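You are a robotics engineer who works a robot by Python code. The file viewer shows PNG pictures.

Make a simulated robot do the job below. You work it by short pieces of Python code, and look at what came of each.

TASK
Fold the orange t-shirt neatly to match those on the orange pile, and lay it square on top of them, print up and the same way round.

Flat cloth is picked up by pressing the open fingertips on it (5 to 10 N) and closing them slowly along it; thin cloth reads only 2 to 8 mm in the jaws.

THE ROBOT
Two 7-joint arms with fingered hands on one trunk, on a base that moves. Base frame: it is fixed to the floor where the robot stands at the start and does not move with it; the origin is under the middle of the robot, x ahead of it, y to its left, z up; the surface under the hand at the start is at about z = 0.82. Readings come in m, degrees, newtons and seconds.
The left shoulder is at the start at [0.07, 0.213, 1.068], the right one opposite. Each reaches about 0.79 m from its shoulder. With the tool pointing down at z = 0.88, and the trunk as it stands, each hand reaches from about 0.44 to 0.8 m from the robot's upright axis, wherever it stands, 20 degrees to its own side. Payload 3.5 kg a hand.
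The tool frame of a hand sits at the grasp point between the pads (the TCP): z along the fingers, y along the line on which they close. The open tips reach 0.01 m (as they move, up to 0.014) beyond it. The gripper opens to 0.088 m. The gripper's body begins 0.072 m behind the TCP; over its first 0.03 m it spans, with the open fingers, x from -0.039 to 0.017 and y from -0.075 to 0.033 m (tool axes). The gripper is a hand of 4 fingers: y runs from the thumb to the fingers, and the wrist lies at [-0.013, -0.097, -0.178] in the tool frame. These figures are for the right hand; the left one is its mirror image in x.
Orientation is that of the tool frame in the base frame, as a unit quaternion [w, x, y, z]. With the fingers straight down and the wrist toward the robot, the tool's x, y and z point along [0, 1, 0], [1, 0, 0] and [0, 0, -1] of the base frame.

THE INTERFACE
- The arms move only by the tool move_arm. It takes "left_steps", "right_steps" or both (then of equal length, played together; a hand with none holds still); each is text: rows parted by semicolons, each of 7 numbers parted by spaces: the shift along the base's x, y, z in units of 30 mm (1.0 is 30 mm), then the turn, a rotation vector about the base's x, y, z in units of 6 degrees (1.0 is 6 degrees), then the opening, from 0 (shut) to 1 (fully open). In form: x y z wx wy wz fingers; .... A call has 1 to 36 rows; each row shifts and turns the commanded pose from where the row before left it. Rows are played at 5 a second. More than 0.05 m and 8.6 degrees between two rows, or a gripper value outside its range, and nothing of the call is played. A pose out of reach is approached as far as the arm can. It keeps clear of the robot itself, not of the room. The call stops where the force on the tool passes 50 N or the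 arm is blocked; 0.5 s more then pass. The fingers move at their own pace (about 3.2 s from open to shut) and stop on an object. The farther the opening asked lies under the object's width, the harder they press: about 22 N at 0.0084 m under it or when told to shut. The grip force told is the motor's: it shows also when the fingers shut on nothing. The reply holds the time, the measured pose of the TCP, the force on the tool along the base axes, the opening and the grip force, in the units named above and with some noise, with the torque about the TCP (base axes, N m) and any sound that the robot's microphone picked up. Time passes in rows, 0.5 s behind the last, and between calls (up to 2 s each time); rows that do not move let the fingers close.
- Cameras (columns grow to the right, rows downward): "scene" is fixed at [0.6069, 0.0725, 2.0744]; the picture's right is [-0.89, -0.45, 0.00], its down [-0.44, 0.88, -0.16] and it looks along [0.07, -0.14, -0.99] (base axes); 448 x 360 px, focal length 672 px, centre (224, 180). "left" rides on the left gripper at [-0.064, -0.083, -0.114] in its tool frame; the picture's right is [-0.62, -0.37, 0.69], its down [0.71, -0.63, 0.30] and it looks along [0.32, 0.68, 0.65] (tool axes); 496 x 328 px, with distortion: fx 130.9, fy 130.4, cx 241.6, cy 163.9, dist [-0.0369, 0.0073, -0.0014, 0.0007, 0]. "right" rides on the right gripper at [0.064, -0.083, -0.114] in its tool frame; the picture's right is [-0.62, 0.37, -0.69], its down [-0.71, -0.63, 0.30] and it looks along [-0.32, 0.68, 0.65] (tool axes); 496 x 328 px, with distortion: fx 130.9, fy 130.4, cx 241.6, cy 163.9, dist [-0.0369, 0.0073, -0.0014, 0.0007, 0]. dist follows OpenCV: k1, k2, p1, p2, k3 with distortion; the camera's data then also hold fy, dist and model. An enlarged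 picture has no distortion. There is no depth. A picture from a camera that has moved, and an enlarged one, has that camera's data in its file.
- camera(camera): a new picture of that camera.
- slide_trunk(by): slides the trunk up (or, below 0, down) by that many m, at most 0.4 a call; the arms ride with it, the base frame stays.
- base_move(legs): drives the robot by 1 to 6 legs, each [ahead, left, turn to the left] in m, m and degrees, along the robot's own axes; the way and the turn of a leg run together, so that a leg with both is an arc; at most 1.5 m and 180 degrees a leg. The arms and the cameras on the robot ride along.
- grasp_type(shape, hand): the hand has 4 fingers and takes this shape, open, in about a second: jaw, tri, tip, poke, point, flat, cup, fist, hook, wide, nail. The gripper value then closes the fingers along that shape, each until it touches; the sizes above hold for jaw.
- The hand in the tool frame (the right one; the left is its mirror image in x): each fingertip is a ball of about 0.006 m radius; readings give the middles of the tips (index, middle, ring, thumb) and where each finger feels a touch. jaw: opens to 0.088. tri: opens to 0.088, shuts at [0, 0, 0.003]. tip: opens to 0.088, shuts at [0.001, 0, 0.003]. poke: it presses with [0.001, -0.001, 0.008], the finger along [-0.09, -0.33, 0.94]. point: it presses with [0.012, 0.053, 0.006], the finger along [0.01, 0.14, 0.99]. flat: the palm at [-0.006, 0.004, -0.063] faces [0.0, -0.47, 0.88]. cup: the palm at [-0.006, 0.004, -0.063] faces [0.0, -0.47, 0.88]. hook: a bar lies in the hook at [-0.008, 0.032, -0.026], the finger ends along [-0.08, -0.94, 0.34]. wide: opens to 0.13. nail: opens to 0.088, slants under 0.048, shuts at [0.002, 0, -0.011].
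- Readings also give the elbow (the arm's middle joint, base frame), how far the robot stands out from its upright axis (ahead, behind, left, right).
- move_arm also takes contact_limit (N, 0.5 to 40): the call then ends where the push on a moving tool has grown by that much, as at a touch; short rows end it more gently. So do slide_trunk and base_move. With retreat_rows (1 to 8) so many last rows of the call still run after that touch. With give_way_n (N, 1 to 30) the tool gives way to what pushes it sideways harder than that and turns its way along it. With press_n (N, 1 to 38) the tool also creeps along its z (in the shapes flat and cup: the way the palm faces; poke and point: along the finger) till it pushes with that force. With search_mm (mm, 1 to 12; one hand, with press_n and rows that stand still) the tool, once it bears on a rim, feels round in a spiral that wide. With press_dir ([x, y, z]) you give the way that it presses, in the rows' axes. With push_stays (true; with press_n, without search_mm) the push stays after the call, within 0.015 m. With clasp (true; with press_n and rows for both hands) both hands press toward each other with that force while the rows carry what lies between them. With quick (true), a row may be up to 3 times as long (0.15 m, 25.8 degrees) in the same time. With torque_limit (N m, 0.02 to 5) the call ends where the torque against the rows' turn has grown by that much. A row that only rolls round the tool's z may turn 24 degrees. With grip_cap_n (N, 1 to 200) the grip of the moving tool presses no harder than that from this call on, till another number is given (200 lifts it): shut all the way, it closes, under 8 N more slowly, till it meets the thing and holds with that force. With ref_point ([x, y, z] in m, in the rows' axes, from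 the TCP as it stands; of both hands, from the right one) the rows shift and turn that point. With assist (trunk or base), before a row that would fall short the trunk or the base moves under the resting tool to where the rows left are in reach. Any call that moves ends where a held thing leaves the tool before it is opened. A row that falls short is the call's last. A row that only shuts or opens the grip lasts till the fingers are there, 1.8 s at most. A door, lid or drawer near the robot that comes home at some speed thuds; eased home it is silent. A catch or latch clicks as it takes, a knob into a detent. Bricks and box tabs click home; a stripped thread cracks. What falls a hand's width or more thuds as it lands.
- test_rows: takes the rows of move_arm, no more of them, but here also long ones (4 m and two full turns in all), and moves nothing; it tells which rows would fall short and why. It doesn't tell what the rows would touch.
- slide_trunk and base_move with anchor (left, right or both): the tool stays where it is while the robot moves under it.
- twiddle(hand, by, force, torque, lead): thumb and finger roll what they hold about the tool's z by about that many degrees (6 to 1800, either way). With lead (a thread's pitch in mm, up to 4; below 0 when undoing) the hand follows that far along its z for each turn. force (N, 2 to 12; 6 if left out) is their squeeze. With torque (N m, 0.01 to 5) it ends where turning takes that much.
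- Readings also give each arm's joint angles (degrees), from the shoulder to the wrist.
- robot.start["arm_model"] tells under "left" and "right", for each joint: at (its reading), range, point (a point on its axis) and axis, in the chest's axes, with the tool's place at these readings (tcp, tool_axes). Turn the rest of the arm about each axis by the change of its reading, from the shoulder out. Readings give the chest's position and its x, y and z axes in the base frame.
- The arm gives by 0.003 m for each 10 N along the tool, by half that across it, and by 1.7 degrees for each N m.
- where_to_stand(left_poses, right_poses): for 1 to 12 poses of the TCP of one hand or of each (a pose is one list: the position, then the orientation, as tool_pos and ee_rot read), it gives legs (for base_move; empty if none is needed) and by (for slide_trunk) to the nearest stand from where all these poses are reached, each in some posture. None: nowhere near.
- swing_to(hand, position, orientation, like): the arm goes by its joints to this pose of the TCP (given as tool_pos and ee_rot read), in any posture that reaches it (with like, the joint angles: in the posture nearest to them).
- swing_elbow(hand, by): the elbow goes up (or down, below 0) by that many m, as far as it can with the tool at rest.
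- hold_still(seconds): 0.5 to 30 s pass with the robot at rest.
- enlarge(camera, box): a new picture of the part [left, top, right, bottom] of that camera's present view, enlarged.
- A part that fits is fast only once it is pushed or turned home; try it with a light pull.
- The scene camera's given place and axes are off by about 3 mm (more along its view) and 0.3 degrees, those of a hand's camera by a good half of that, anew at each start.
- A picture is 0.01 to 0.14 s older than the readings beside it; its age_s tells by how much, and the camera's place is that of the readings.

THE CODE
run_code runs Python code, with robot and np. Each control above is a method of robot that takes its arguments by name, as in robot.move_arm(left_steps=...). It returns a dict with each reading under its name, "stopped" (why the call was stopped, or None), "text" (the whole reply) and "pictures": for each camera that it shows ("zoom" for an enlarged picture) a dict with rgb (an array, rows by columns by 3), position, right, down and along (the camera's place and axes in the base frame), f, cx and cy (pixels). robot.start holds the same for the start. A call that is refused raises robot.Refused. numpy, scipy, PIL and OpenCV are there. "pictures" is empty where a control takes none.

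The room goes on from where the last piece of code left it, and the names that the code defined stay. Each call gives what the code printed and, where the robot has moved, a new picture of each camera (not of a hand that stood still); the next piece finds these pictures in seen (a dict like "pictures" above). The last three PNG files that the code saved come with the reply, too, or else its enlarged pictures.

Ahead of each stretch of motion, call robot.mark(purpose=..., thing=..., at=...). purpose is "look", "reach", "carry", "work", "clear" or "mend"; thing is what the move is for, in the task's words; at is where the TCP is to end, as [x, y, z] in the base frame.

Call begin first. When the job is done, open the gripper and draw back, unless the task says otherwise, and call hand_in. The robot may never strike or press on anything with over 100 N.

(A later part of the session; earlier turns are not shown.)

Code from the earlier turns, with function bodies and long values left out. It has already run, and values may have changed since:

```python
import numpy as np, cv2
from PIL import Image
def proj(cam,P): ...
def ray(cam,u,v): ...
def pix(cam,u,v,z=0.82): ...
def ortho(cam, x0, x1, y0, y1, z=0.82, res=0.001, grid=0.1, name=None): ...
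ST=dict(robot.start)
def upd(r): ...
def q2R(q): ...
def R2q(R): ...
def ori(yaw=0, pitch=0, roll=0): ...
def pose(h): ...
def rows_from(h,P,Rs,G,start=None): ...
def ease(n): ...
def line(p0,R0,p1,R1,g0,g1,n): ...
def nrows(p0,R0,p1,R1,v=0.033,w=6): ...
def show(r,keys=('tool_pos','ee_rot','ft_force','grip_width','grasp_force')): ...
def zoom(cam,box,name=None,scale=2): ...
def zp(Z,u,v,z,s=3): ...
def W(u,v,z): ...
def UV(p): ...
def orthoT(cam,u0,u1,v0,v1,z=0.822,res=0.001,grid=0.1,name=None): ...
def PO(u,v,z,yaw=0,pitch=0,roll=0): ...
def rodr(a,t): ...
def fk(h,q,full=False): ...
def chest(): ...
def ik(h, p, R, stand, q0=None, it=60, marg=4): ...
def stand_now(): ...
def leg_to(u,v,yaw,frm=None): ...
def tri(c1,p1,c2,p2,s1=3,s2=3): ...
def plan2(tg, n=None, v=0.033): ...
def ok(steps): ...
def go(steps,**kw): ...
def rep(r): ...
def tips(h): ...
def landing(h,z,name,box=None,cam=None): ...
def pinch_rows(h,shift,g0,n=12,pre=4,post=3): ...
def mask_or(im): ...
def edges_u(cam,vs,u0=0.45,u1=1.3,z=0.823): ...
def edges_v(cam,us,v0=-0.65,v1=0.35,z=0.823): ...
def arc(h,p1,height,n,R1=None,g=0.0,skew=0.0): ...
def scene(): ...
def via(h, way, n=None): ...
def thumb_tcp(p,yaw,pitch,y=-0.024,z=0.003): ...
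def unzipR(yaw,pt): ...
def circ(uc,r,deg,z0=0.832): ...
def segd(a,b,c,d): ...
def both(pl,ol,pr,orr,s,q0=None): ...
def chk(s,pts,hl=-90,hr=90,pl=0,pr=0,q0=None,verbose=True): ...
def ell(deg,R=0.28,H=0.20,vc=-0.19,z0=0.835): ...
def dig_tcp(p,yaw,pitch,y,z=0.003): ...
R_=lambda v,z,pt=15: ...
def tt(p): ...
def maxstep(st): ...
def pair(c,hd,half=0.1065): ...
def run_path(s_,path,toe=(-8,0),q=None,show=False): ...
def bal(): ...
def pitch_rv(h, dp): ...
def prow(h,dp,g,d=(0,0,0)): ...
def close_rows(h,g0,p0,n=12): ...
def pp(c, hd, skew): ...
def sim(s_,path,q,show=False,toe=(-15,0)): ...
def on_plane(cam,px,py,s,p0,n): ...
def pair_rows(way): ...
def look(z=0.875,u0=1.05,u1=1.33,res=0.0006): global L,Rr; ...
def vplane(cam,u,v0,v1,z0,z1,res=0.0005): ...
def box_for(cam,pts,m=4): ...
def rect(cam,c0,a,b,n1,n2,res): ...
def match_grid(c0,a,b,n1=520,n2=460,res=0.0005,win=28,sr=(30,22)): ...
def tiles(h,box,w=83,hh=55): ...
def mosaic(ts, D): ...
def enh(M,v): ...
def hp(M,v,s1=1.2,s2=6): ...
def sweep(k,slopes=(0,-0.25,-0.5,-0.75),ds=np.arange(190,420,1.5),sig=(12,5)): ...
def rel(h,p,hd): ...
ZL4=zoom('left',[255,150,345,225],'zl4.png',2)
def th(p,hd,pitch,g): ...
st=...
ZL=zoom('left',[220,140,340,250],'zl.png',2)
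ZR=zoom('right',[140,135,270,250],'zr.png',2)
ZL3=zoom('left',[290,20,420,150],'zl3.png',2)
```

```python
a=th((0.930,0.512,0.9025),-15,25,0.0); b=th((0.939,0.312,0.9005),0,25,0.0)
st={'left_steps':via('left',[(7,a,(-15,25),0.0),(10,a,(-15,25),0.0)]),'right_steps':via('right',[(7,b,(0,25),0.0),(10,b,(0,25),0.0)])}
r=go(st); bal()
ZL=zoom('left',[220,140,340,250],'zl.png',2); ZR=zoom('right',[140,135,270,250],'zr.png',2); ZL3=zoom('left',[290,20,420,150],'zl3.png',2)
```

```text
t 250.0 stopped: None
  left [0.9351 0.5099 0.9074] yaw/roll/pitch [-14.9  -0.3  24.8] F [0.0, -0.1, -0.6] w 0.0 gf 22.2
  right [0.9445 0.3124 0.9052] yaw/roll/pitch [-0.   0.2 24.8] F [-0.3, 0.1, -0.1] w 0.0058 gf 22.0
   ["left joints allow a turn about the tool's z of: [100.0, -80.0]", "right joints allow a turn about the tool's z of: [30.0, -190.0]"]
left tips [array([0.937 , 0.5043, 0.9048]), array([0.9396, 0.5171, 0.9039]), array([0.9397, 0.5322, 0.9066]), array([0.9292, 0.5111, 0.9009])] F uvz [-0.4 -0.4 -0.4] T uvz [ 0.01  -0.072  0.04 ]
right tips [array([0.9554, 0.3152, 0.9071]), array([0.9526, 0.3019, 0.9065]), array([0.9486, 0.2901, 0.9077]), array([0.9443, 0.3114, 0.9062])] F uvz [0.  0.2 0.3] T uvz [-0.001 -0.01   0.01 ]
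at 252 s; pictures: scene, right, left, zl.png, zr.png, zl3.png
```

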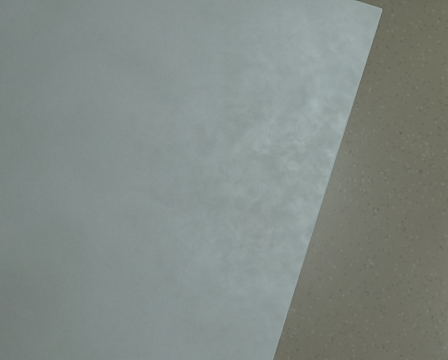

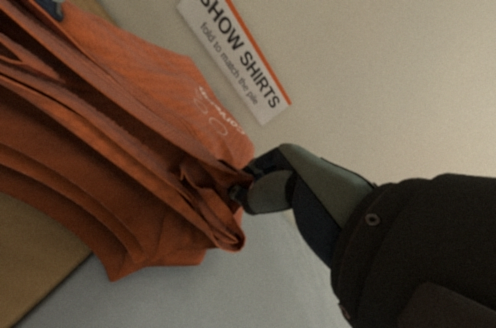

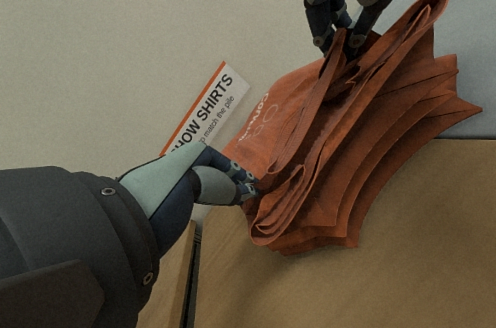

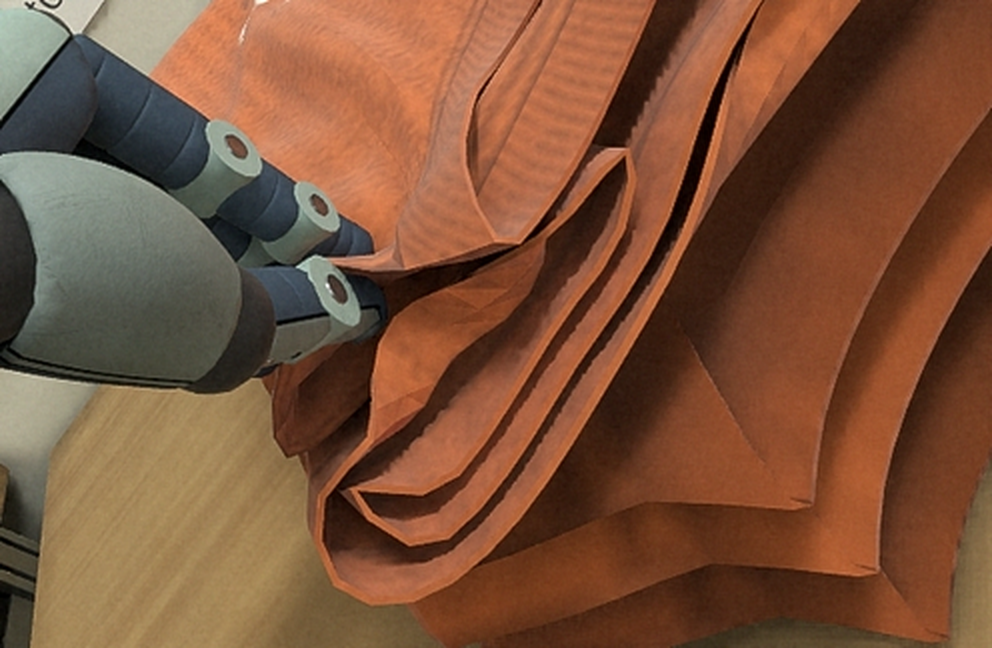

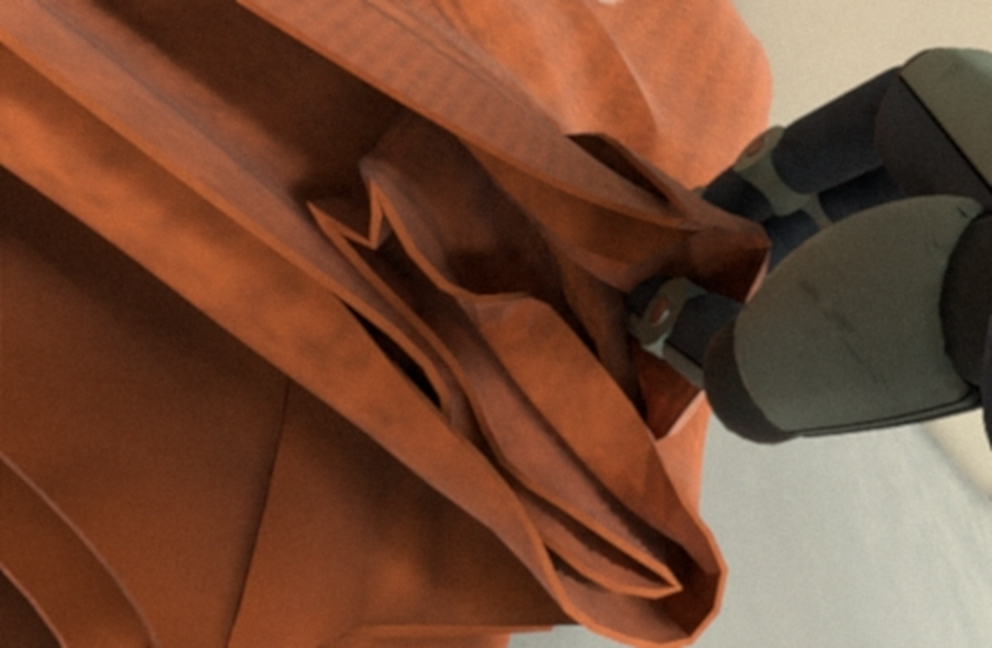

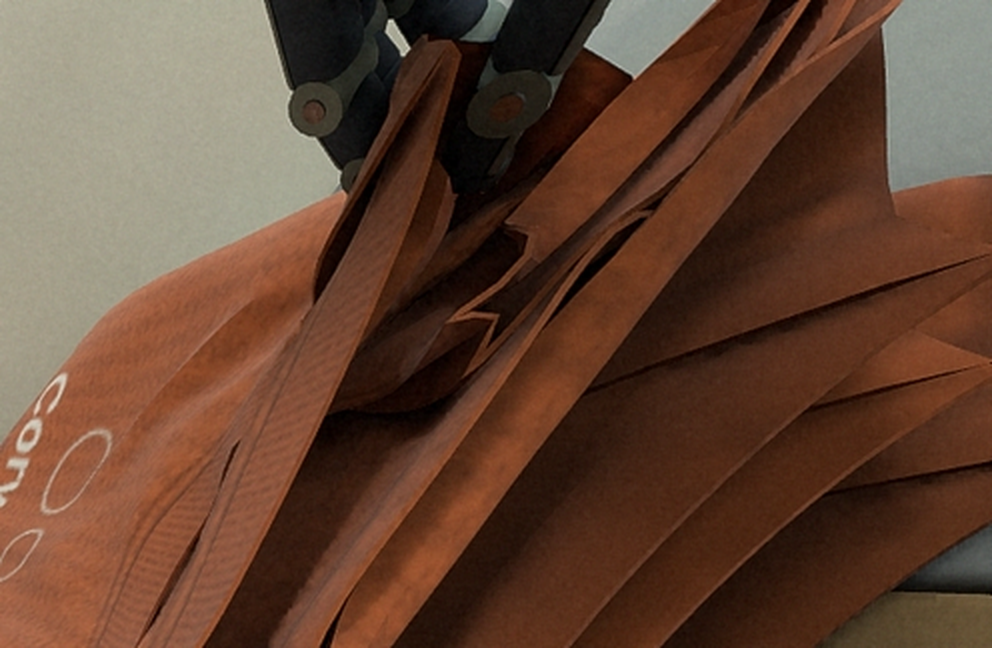

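```python
ZLa=ZL
pl=UV(pose('left')[0]); pr=UV(pose('right')[0]); PL0=pl.copy(); PR0=pr.copy()
st={'left_steps':via('left',[(3,(pl[0]-0.003,pl[1],0.921),(-15,28),0),(8,(pl[0]-0.020,pl[1]+0.001,0.924),(-15,33),0)]),
    'right_steps':via('right',[(3,(pr[0]-0.003,pr[1],0.919),(0,28),0),(8,(pr[0]-0.025,pr[1]-0.001,0.922),(0,33),0)])}
robot.mark(purpose='mend',thing='orange t-shirt (draw the top half straight)',at=[float(x) for x in W(pr[0]-0.04,pr[1],0.915)])
if ok(st): r=go(st)
ZL=zoom('left',[215,20,460,270],'zl.png',2); ZR=zoom('right',[20,10,280,280],'zr.png',2); ZL4=zoom('left',[220,140,340,260],'zl4.png',2)
```

```text
t 253.7 stopped: None
  left [0.9157 0.511  0.9233] yaw/roll/pitch [-15.4   0.3  33.1] F [-0.1, 0.2, 0.0] w 0.0 gf 22.6
  right [0.9195 0.3105 0.9219] yaw/roll/pitch [ 0.1 -0.2 33.2] F [-0.2, 0.0, -0.4] w 0.0038 gf 22.0
   ["left joints allow a turn about the tool's z of: [30.0, -60.0]", "right joints allow a turn about the tool's z of: [30.0, -180.0]"]
at 254 s; pictures: scene, right, left, zl.png, zr.png, zl4.png
```

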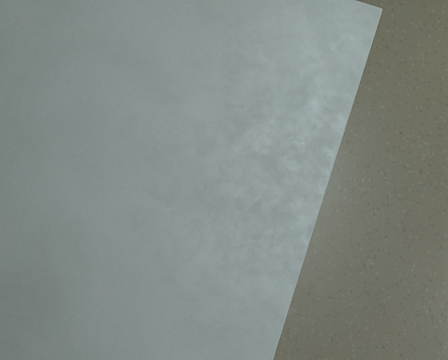

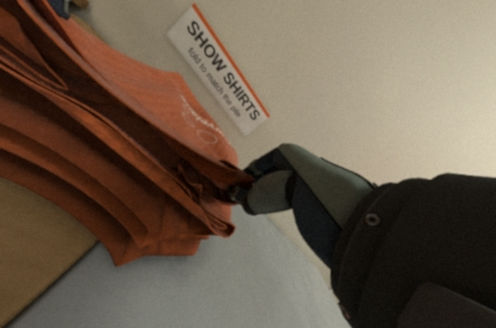

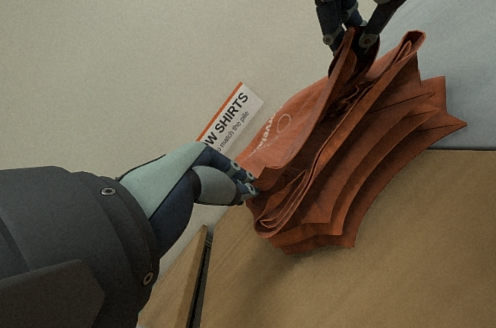

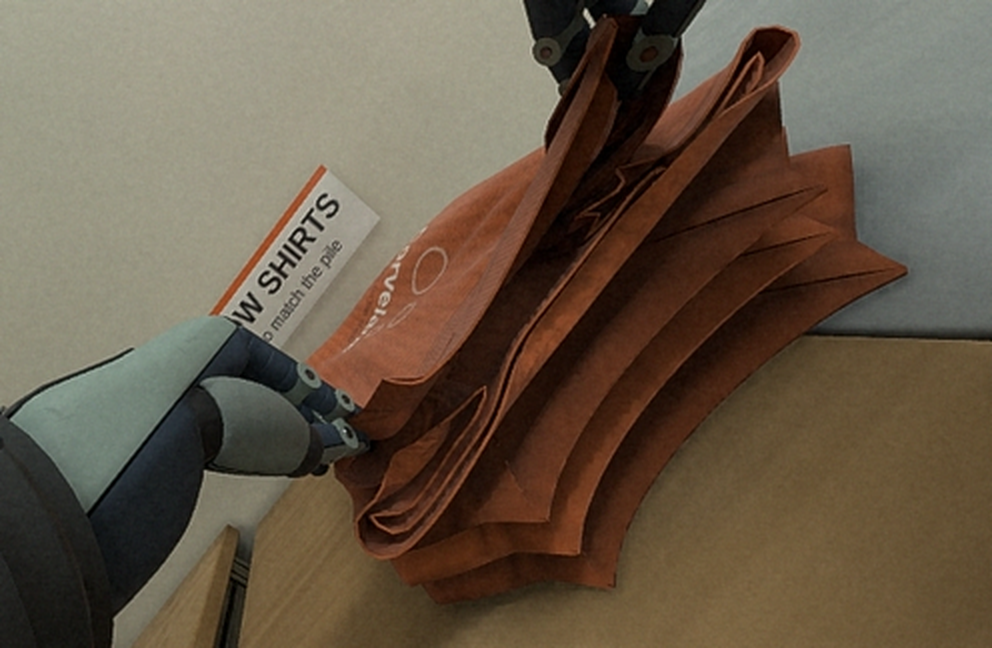

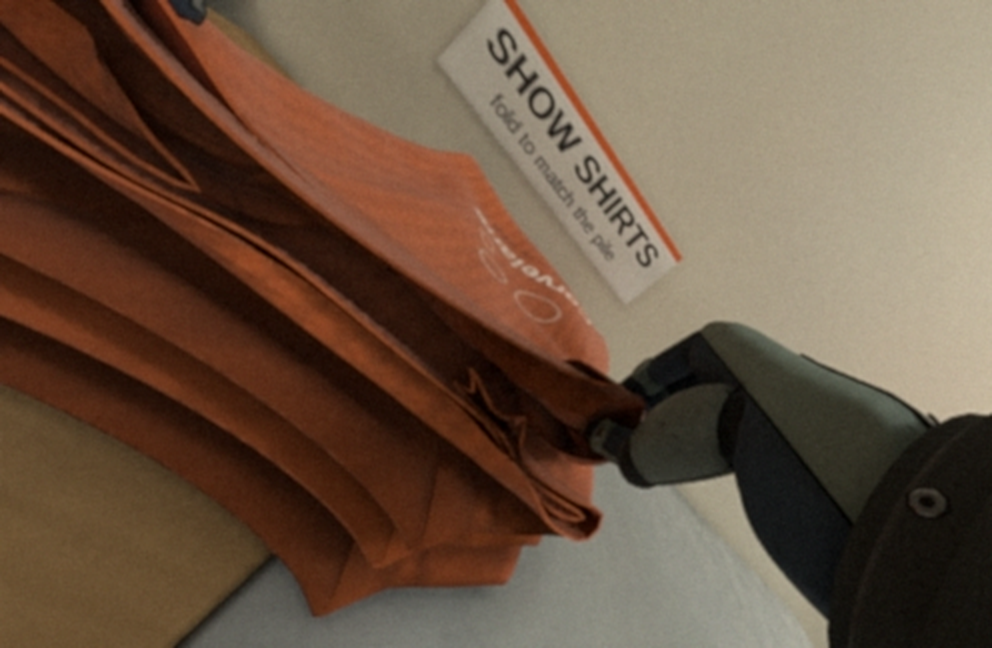

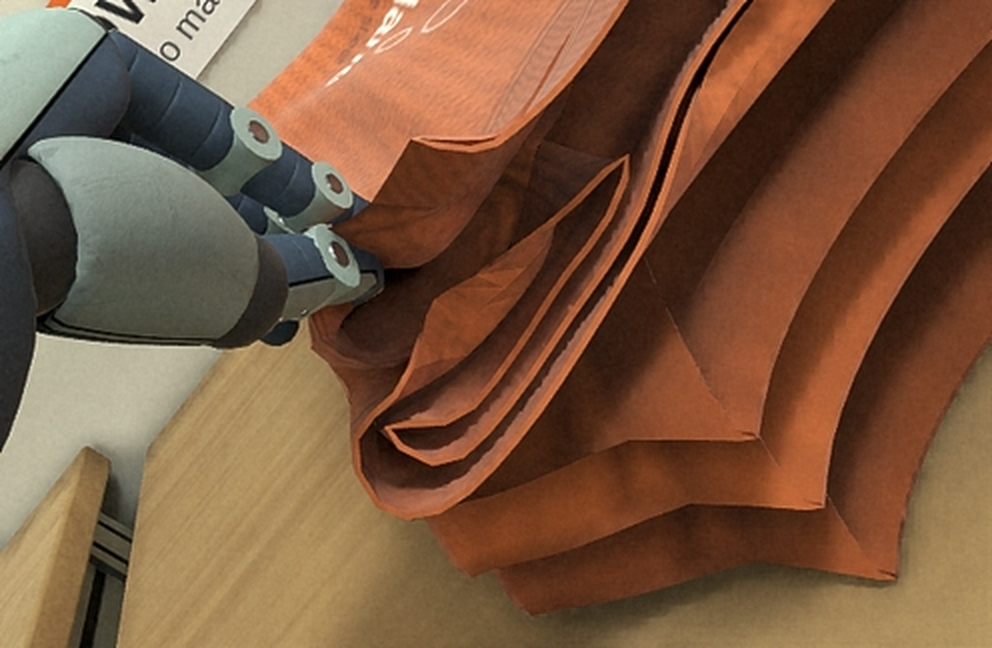

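```python
print('hem: 2nd ply corner',tri(ZL4,(382,428),ZLa,(343,490),2,2),'flap end',tri(ZL4,(628,157),ZLa,(628,150),2,2))
print('hem flap end (L/R)',tri(ZL,(486,387),ZR,(198,190),2,2),'hem R',tri(ZL,(760,52),ZR,(584,518),2,2))
print('2nd ply corner at z .9055',UV(zp(ZL4,382,428,0.9055,2)).round(4))
print('leaf',tri(ZL,(443,249),ZR,(558,320),2,2),'n',tri(ZL,(362,331),ZR,(492,226),2,2))
print('left collar tip ray',[UV(zp(ZL4,412,138,z,2)).round(3) for z in (0.93,0.935,0.94)])
```

```text
hem: 2nd ply corner (array([0.9074, 0.5345, 0.8916]), 0.0006) flap end (array([0.9127, 0.454 , 0.8843]), 0.0016)
hem flap end (L/R) (array([0.8929, 0.4574, 0.8955]), 0.0027) hem R (array([0.9009, 0.2849, 0.8908]), 0.0037)
2nd ply corner at z .9055 [0.8846 0.5264 0.9055]
leaf (array([1.0624, 0.3525, 0.9085]), 0.0012) n (array([1.0934, 0.4504, 0.9139]), 0.0002)
left collar tip ray [array([0.903, 0.48 , 0.93 ]), array([0.888, 0.481, 0.935]), array([0.873, 0.481, 0.94 ])]
at 254 s; pictures: none, as the robot has not moved
```

```python
a=np.array([0.905,0.512,0.916]); b=np.array([0.906,0.310,0.913])
st={'left_steps':via('left',[(6,tuple(a),(-15,38),0)]),'right_steps':via('right',[(6,tuple(b),(0,38),0)])}
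if ok(st): r=go(st)
pl=UV(pose('left')[0]); pr=UV(pose('right')[0])
st={'left_steps':via('left',[(6,(pl[0]-0.012,pl[1]+0.003,pl[2]+0.010),(-15,38),0.35),(10,(pl[0]-0.05,pl[1]+0.012,pl[2]+0.022),(-15,36),0.6),(19,(0.86,0.54,1.03),(-15,8),0.8)]),
    'right_steps':via('right',[(6,(pr[0]-0.012,pr[1],pr[2]+0.010),(0,38),0.35),(10,(pr[0]-0.05,pr[1],pr[2]+0.025),(0,36),0.6),(19,(0.87,0.30,1.03),(0,8),0.8)])}
print(maxstep(st))
robot.mark(purpose='clear',thing='folded orange t-shirt',at=[float(x) for x in W(0.87,0.30,1.03)])
if ok(st): r=go(st)
L=robot.camera(camera='left')['pictures']['left']; Rr=robot.camera(camera='right')['pictures']['right']
ZL=zoom('left',[225,60,385,220],'zl.png',2); ZR=zoom('right',[90,50,270,220],'zr.png',2)
Image.fromarray(np.hstack([L['rgb'],Rr['rgb']])).resize((1984,656),Image.LANCZOS).save('lr.png')
```

```text
t 255.7 stopped: None
  left [0.9047 0.5127 0.9161] yaw/roll/pitch [-14.6  -0.2  37.8] F [0.2, 0.2, -0.1] w 0.0 gf 21.9
  right [0.9058 0.3103 0.9127] yaw/roll/pitch [-0.3  0.3 37.9] F [-0.1, 0.3, -0.3] w 0.0038 gf 22.1
   ["left joints allow a turn about the tool's z of: [30.0, -50.0]", "right joints allow a turn about the tool's z of: [20.0, -180.0]"]
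{'left_steps': (19, np.float64(0.0144), np.float64(4.45)), 'right_steps': (19, np.float64(0.0143), np.float64(4.45))}
t 260.1 stopped: None
  left [0.8597 0.5403 1.0302] yaw/roll/pitch [-15.1   0.1   8.2] F [-0.1, 0.3, 0.1] w 0.0706 gf 0.1
  right [0.87   0.2994 1.0305] yaw/roll/pitch [-0.1 -0.3  8. ] F [-0.4, -0.1, -0.3] w 0.0708 gf 0.0
   ["left joints allow a turn about the tool's z of: [20.0, -10.0]", "right joints allow a turn about the tool's z of: [230.0, -190.0]"]
at 260 s; pictures: scene, right, left, zl.png, zr.png, lr.png
```

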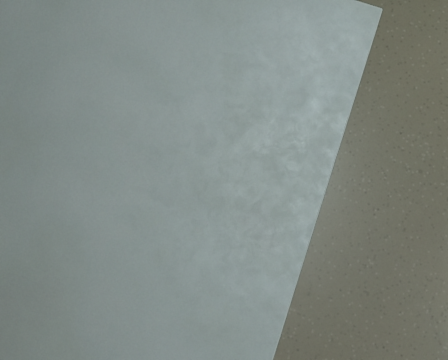

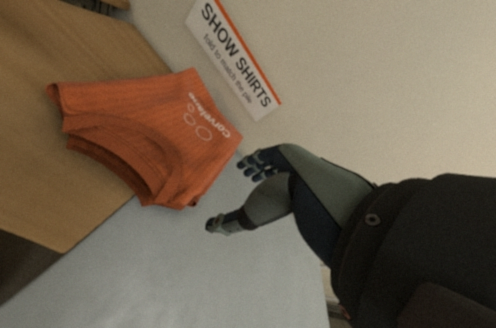

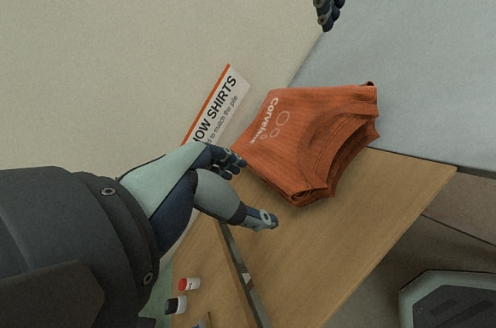

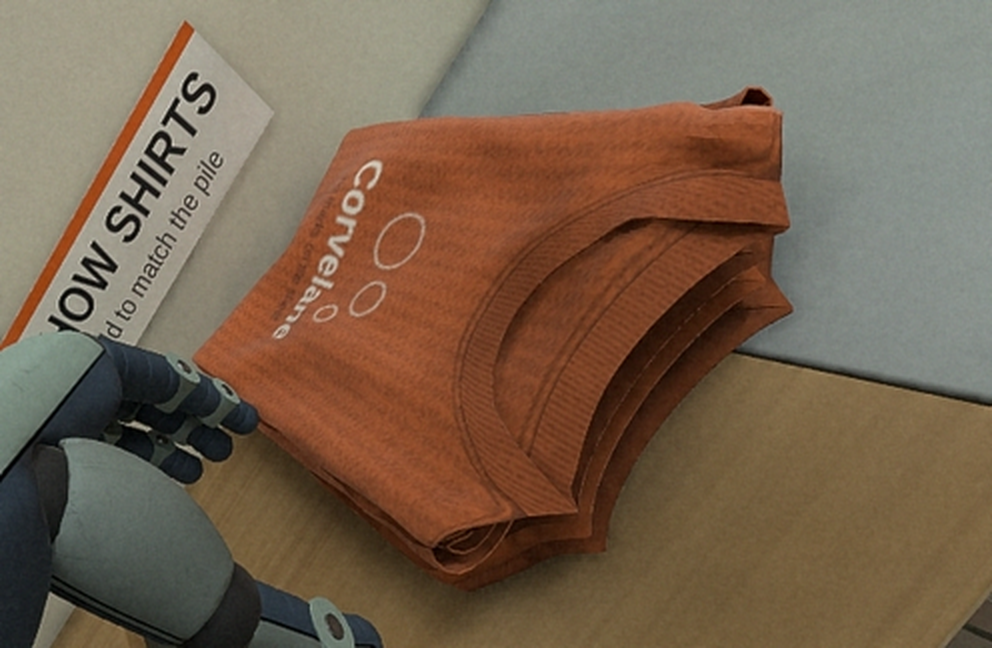

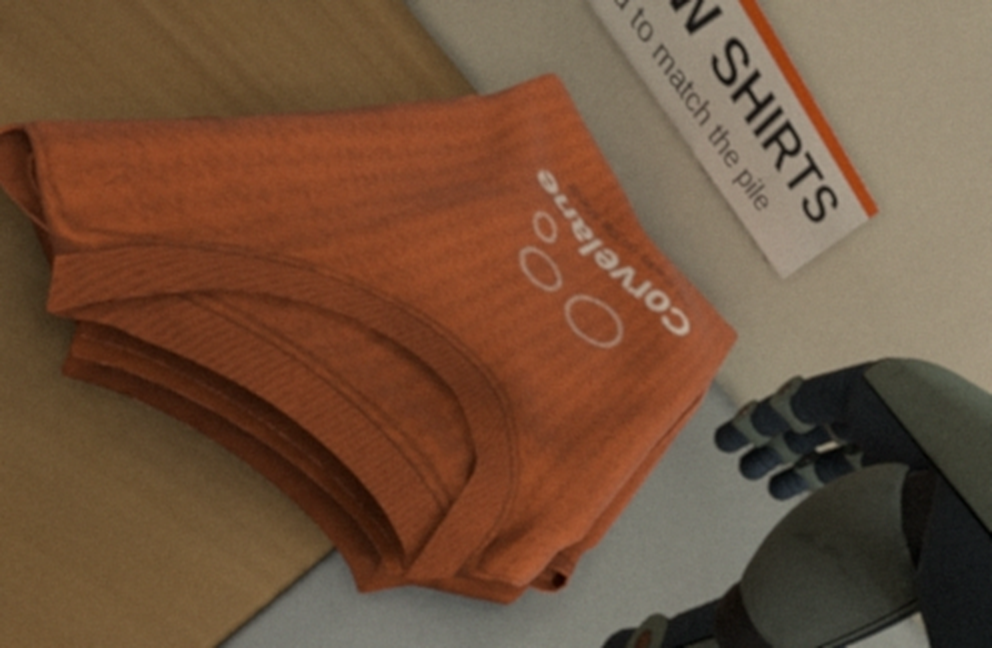

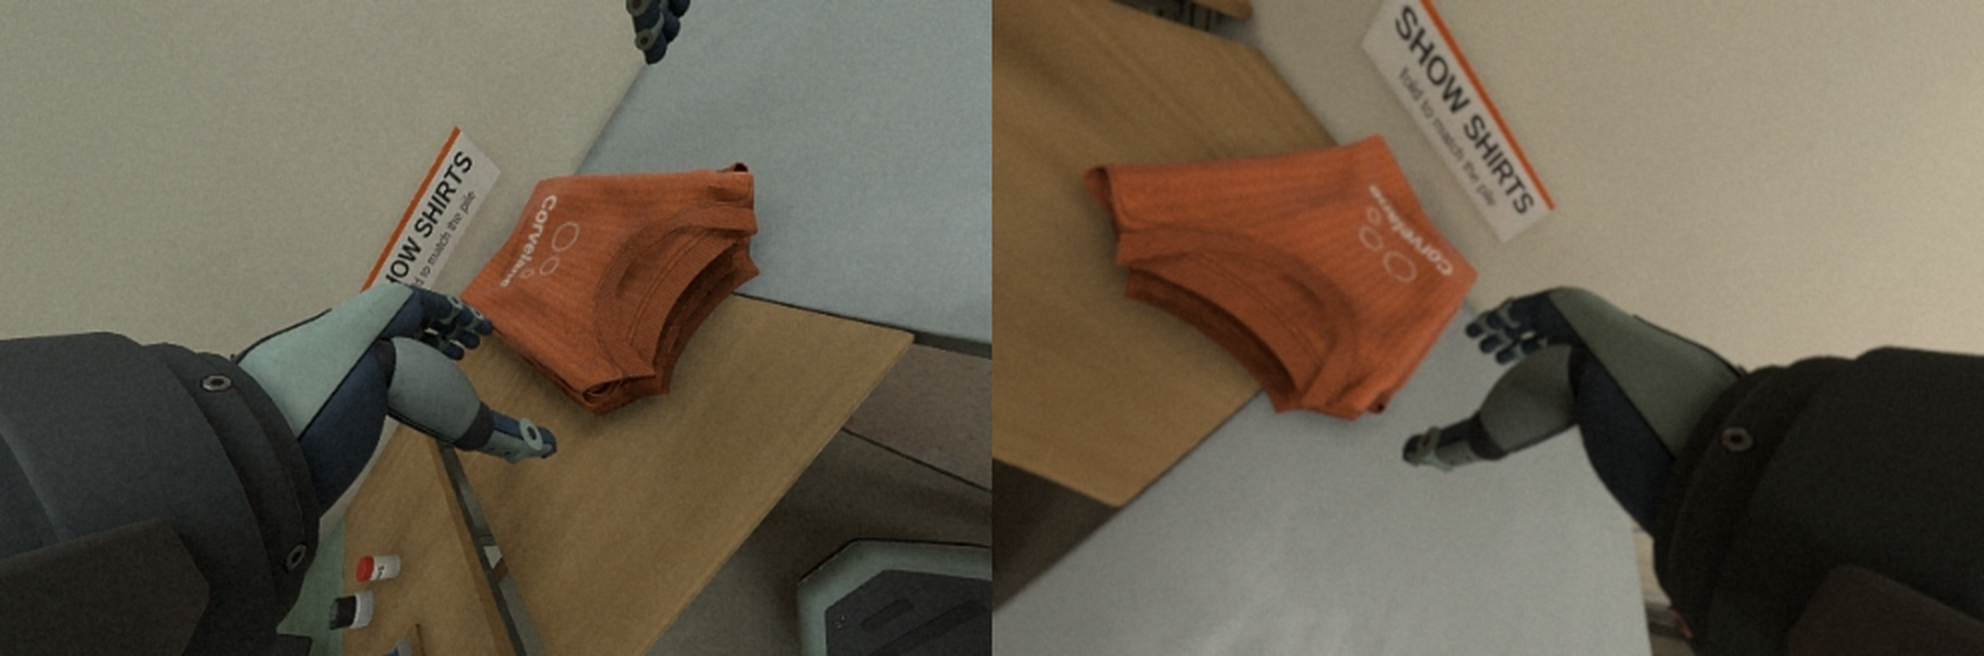

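```python
print(UV(L['position']),UV(Rr['position']))
P={'left collar tip':((578,512),(48,311)),'right collar tip':((790,230),(405,582)),'left seam':((528,515),(53,256)),'right seam':((780,181),(460,574)),'hem R corner':((762,92),(562,583)),
   'C':((378,163),(688,332)),'e':((278,338),(543,171)),'circle':((421,216),(618,344)),'sign':((274,112),(785,277)),'far R':((350,130),(739,335)),'far L':((194,357),(553,73)),
   'pile bottom R tip':((793,310),(358,592)),'pile bottom L tip':((606,551),(62,373)),'R shoulder':((780,113),(520,586)),'L shoulder':((435,548),(8,130))}
for k,(a,b) in P.items(): print(k,tri(ZL,a,ZR,b,2,2))
a=orthoT(ZL,0.82,1.28,0.22,0.60,0.905,0.0005,0.05); b=orthoT(ZR,0.82,1.28,0.22,0.60,0.905,0.0005,0.05)
Image.fromarray(np.hstack([a,b])).save('o1.png')
ZL3=zoom('left',[225,130,320,212],'zl3.png',2); ZR3=zoom('right',[165,125,255,215],'zr3.png',2)
```

```text
[0.7472 0.5042 1.1323] [0.7709 0.3647 1.1317]
left collar tip (array([0.856 , 0.4848, 0.8859]), 0.0028)
right collar tip (array([0.8591, 0.3368, 0.8729]), 0.0009)
left seam (array([0.8677, 0.4972, 0.8945]), 0.002)
right seam (array([0.8694, 0.3225, 0.8858]), 0.0038)
hem R corner (array([0.8969, 0.2785, 0.8886]), 0.003)
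C (array([1.1175, 0.3179, 0.9123]), 0.0097)
e (array([1.1193, 0.4766, 0.9031]), 0.0086)
circle (array([1.0616, 0.3487, 0.8913]), 0.0108)
sign (array([1.2665, 0.285 , 0.956 ]), 0.011)
far R (array([1.2016, 0.2742, 0.9058]), 0.009)
far L (array([1.1779, 0.53  , 0.9316]), 0.0061)
pile bottom R tip (array([0.8607, 0.3444, 0.8188]), 0.0018)
pile bottom L tip (array([0.8623, 0.4906, 0.8228]), 0.0036)
R shoulder (array([0.8785, 0.2989, 0.8975]), 0.0013)
L shoulder (array([0.8868, 0.5334, 0.9058]), 0.0006)
at 260 s; pictures: o1.png, zl3.png, zr3.png
```

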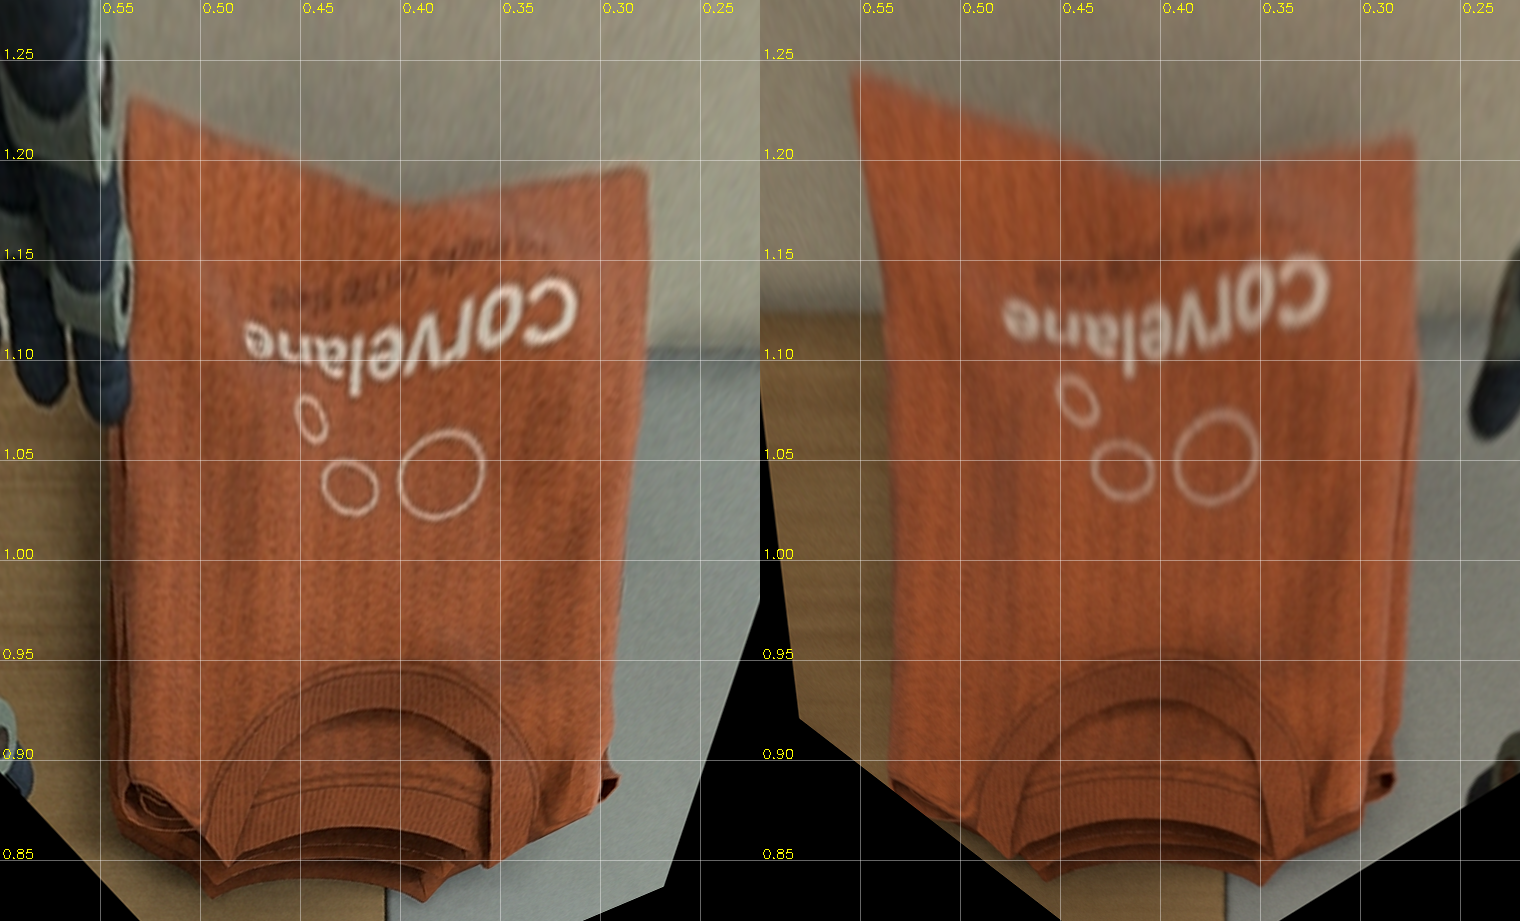

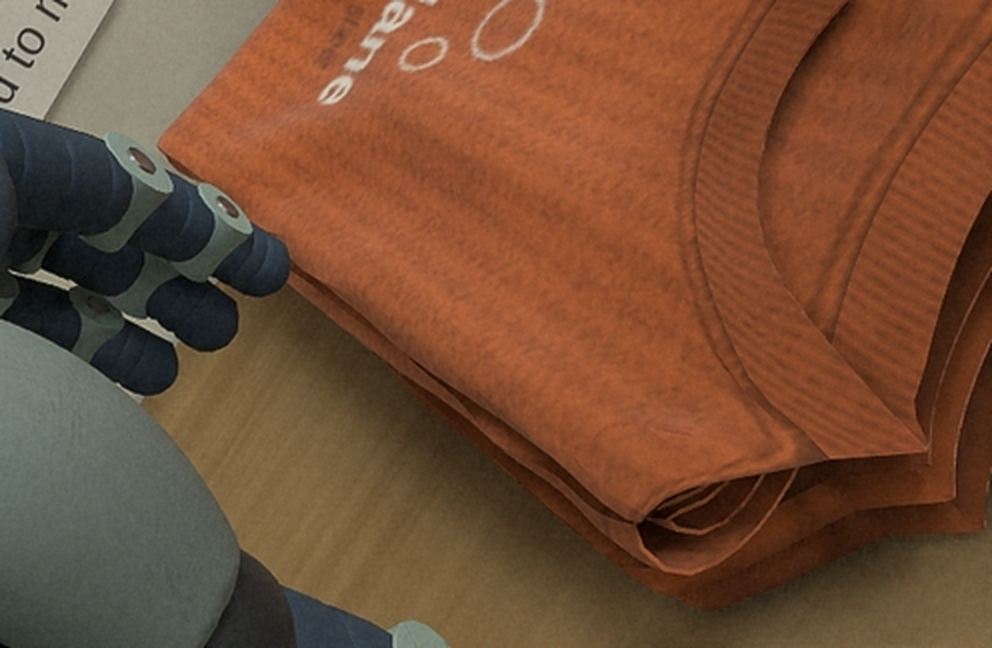

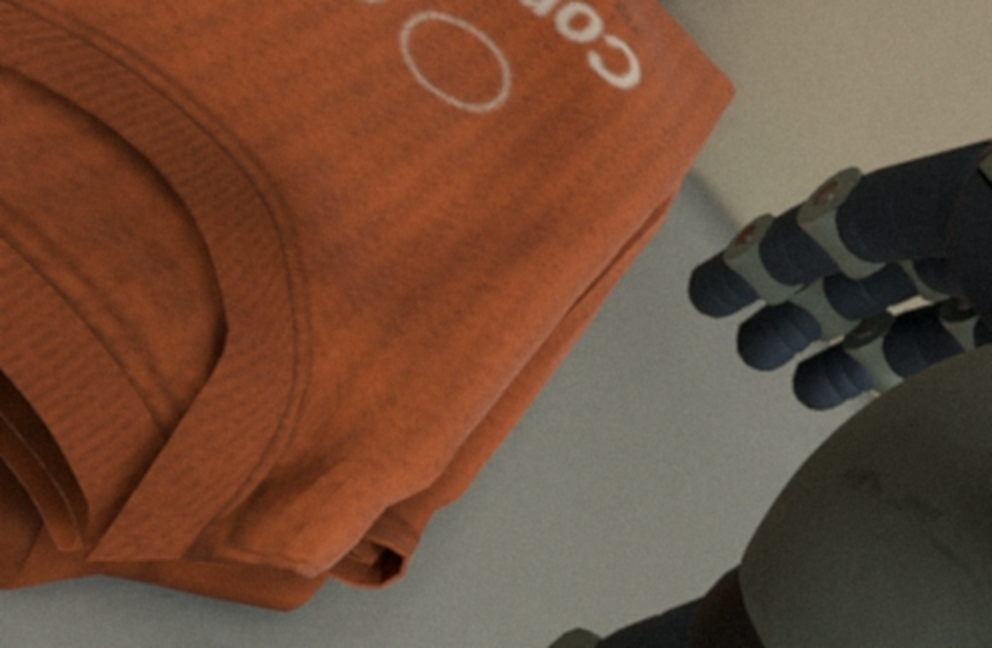

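```python
st={'left_steps':via('left',[(7,(0.98,0.67,1.02),(-8,10),0.7),(15,(1.13,0.73,0.97),(0,14),0.6)])}
print(maxstep(st))
robot.mark(purpose='look',thing='folded orange t-shirt (far end on the pile)',at=[float(x) for x in W(1.13,0.73,0.97)])
ZLprev=ZL; ZRprev=ZR
if ok(st): r=go(st)
L=robot.camera(camera='left')['pictures']['left']; print(UV(L['position']))
Image.fromarray(L['rgb']).resize((992,656),Image.LANCZOS).save('l.png')
bx=box_for(L,[(1.1,0.56,0.82),(1.25,0.56,0.82),(1.25,0.27,0.93),(1.1,0.27,0.93),(1.25,0.55,0.94)],8); print(bx)
ZL=zoom('left',bx,'zl.png',2)
bx=box_for(L,[(1.12,0.56,0.82),(1.25,0.56,0.82),(1.25,0.5,0.94),(1.12,0.5,0.94)],4); print(bx)
ZL5=zoom('left',bx,'zl5.png',2)
```

```text
{'left_steps': (15, np.float64(0.0338), np.float64(1.48))}
left hand would fall short: row 9, 10, 11, 12, 13 (row 9: joint 3, 7 at its end (1 is at the shoulder); short by 0.029 m and 1.0 degrees; another posture of the arm reaches the last pose; with assist the robot looks for a place from which the rows are in reach)
left fingertips at the last pose, as now bent (base frame): [[1.053, 0.886, 0.975], [1.051, 0.9, 0.977], [1.049, 0.913, 0.98], [0.973, 0.879, 0.957]]
[0.7472 0.5042 1.1323]
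[210, 70, 292, 182]
[221, 131, 257, 175]
at 260 s; pictures: scene, l.png, zl.png, zl5.png
```

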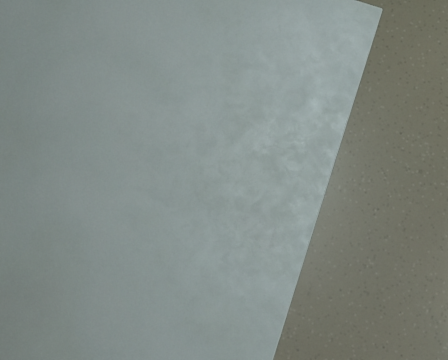

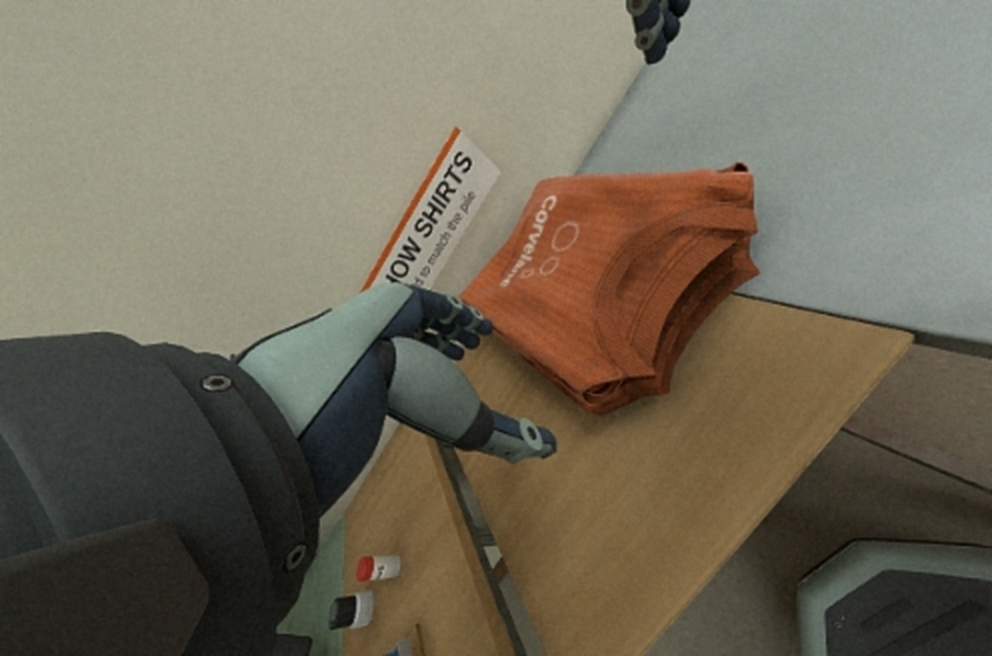

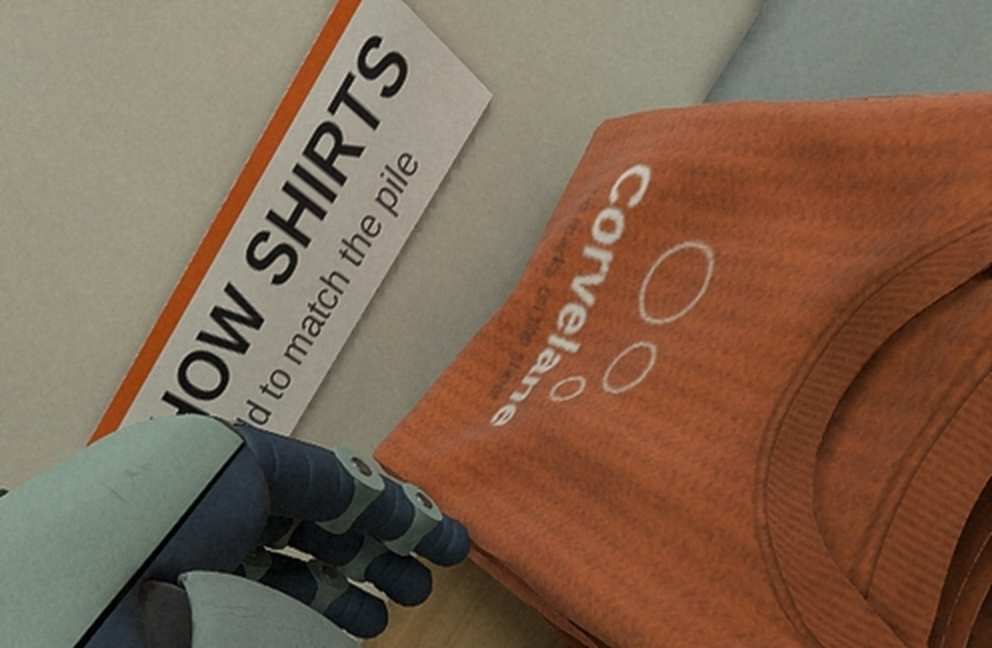

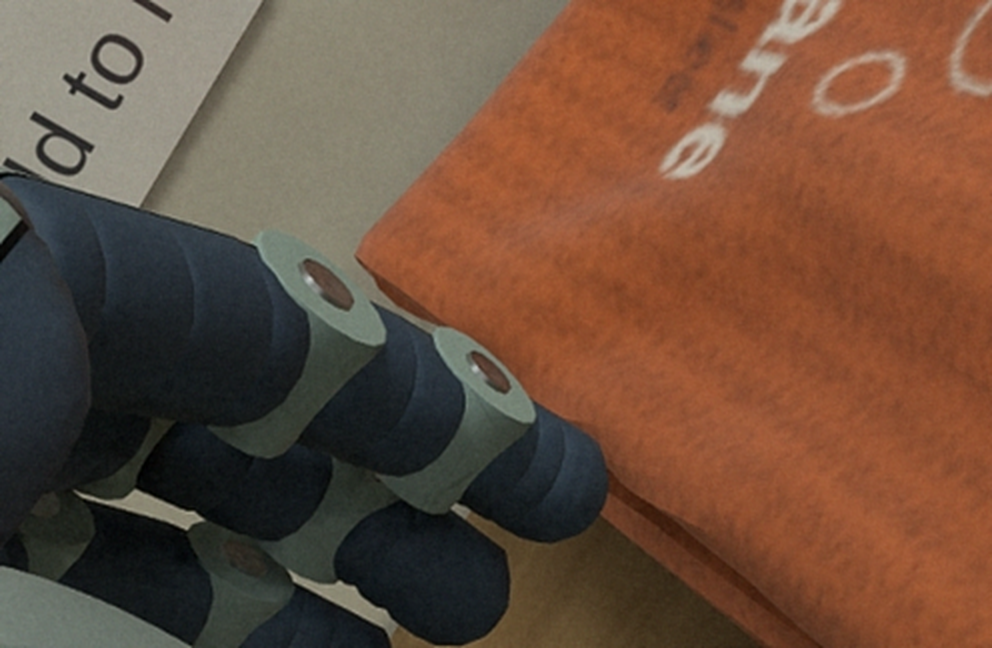

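```python
print(ST['left_joint angles'],UV(ST['left_elbow']),ST['right_joint angles'])
cands={'a':[(7,(0.98,0.67,1.0),(-15,20),0.7),(15,(1.13,0.73,0.97),(-5,25),0.6)],
       'b':[(7,(0.98,0.66,1.03),(-25,15),0.7),(15,(1.14,0.70,0.98),(-15,20),0.6)],
       'c':[(16,(1.13,0.72,0.97),(-10,20),0.6)],
       'd':[(7,(1.0,0.60,1.03),(-15,20),0.7),(16,(1.14,0.72,0.97),(-5,25),0.6)]}
for k,w in cands.items():
    s_={'left_steps':via('left',w)}; print(k,maxstep(s_),robot.test_rows(**s_)['text'].split('\n')[0])
```

```text
[31.9, 5.6, 127.5, 126.9, 8.5, 109.3, -126.8] [0.7114 0.8097 1.0048] [122.0, 75.8, 55.9, 135.1, 51.9, 31.2, -46.6]
a {'left_steps': (15, np.float64(0.0342), np.float64(2.29))} left hand would fall short: row 7, 8, 9, 10 (row 7: joint 3, 7 at its end (1 is at the shoulder); short by 0.019 m and 1.0 degrees; another posture of the arm reaches the last pose; with assist the robot looks for a place from which the rows are in reach)
b {'left_steps': (15, np.float64(0.0324), np.float64(2.45))} left hand would fall short: row 5, 6, 7, 8, 9, 10, 12 (row 5: joint 3, 7 at its end (1 is at the shoulder); short by 0.017 m and 1.0 degrees; another posture of the arm reaches the last pose; with assist the robot looks for a place from which the rows are in reach)
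c {'left_steps': (16, np.float64(0.0308), np.float64(1.2))} left hand would fall short: row 9, 10, 11, 12, 13, 14 (row 9: joint 3, 7 at its end (1 is at the shoulder); short by 0.018 m and 1.0 degrees; another posture of the arm reaches the last pose; with assist the robot looks for a place from which the rows are in reach)
d {'left_steps': (16, np.float64(0.029), np.float64(2.3))} left hand would fall short: row 9 (row 9: joint 3, 7 at its end (1 is at the shoulder); short by 0.011 m and 0.0 degrees; another posture of the arm reaches the last pose; with assist the robot looks for a place from which the rows are in reach)
at 260 s; pictures: scene
```

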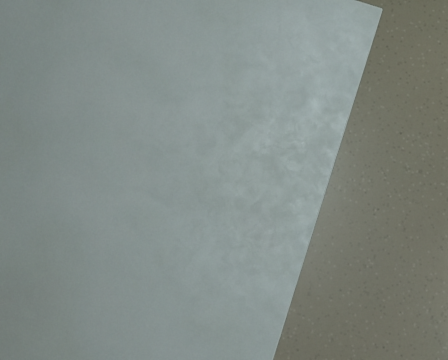

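```python
done=False
for w in ([(10,(1.0,0.59,1.02),(-15,22),0.7),(21,(1.14,0.72,0.97),(-5,25),0.6)],[(10,(1.02,0.58,1.02),(-10,25),0.7),(22,(1.14,0.72,0.97),(-5,25),0.6)],[(12,(1.0,0.60,1.0),(-5,25),0.7),(25,(1.14,0.72,0.97),(-5,25),0.6)]):
    st={'left_steps':via('left',w)}
    if ok(st):
        robot.mark(purpose='look',thing='folded orange t-shirt (far end on the pile)',at=[float(x) for x in W(1.14,0.72,0.97)])
        r=go(st); done=True; break
if done:
    L=robot.camera(camera='left')['pictures']['left']; print(UV(L['position']),ST['left_joint angles'])
    Image.fromarray(L['rgb']).resize((992,656),Image.LANCZOS).save('l.png')
    bx=box_for(L,[(1.1,0.56,0.82),(1.25,0.56,0.82),(1.25,0.27,0.93),(1.1,0.27,0.93),(1.25,0.55,0.94)],8); print(bx)
    ZL=zoom('left',bx,'zl.png',2)
    bx=box_for(L,[(1.12,0.56,0.82),(1.25,0.56,0.82),(1.25,0.5,0.94),(1.12,0.5,0.94)],4); print(bx)
    ZL5=zoom('left',bx,'zl5.png',2)
```

```text
t 264.8 stopped: None
  left [1.1406 0.7195 0.9696] yaw/roll/pitch [-5.2 -0.  24.7] F [-0.4, 0.2, -0.3] w 0.0538 gf 0.0
  right [0.8698 0.2999 1.0304] yaw/roll/pitch [ 0.  -0.3  8. ] F [-0.6, 0.1, -0.3] w 0.0708 gf 0.1
   ["left joints allow a turn about the tool's z of: [90.0, -120.0]"]
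[1.0116 0.6671 1.0398] [49.1, 34.0, 125.5, 86.2, 12.2, 50.5, -109.4]
[306, 0, 496, 176]
[332, 0, 494, 165]
at 265 s; pictures: scene, left, l.png, zl.png, zl5.png
```

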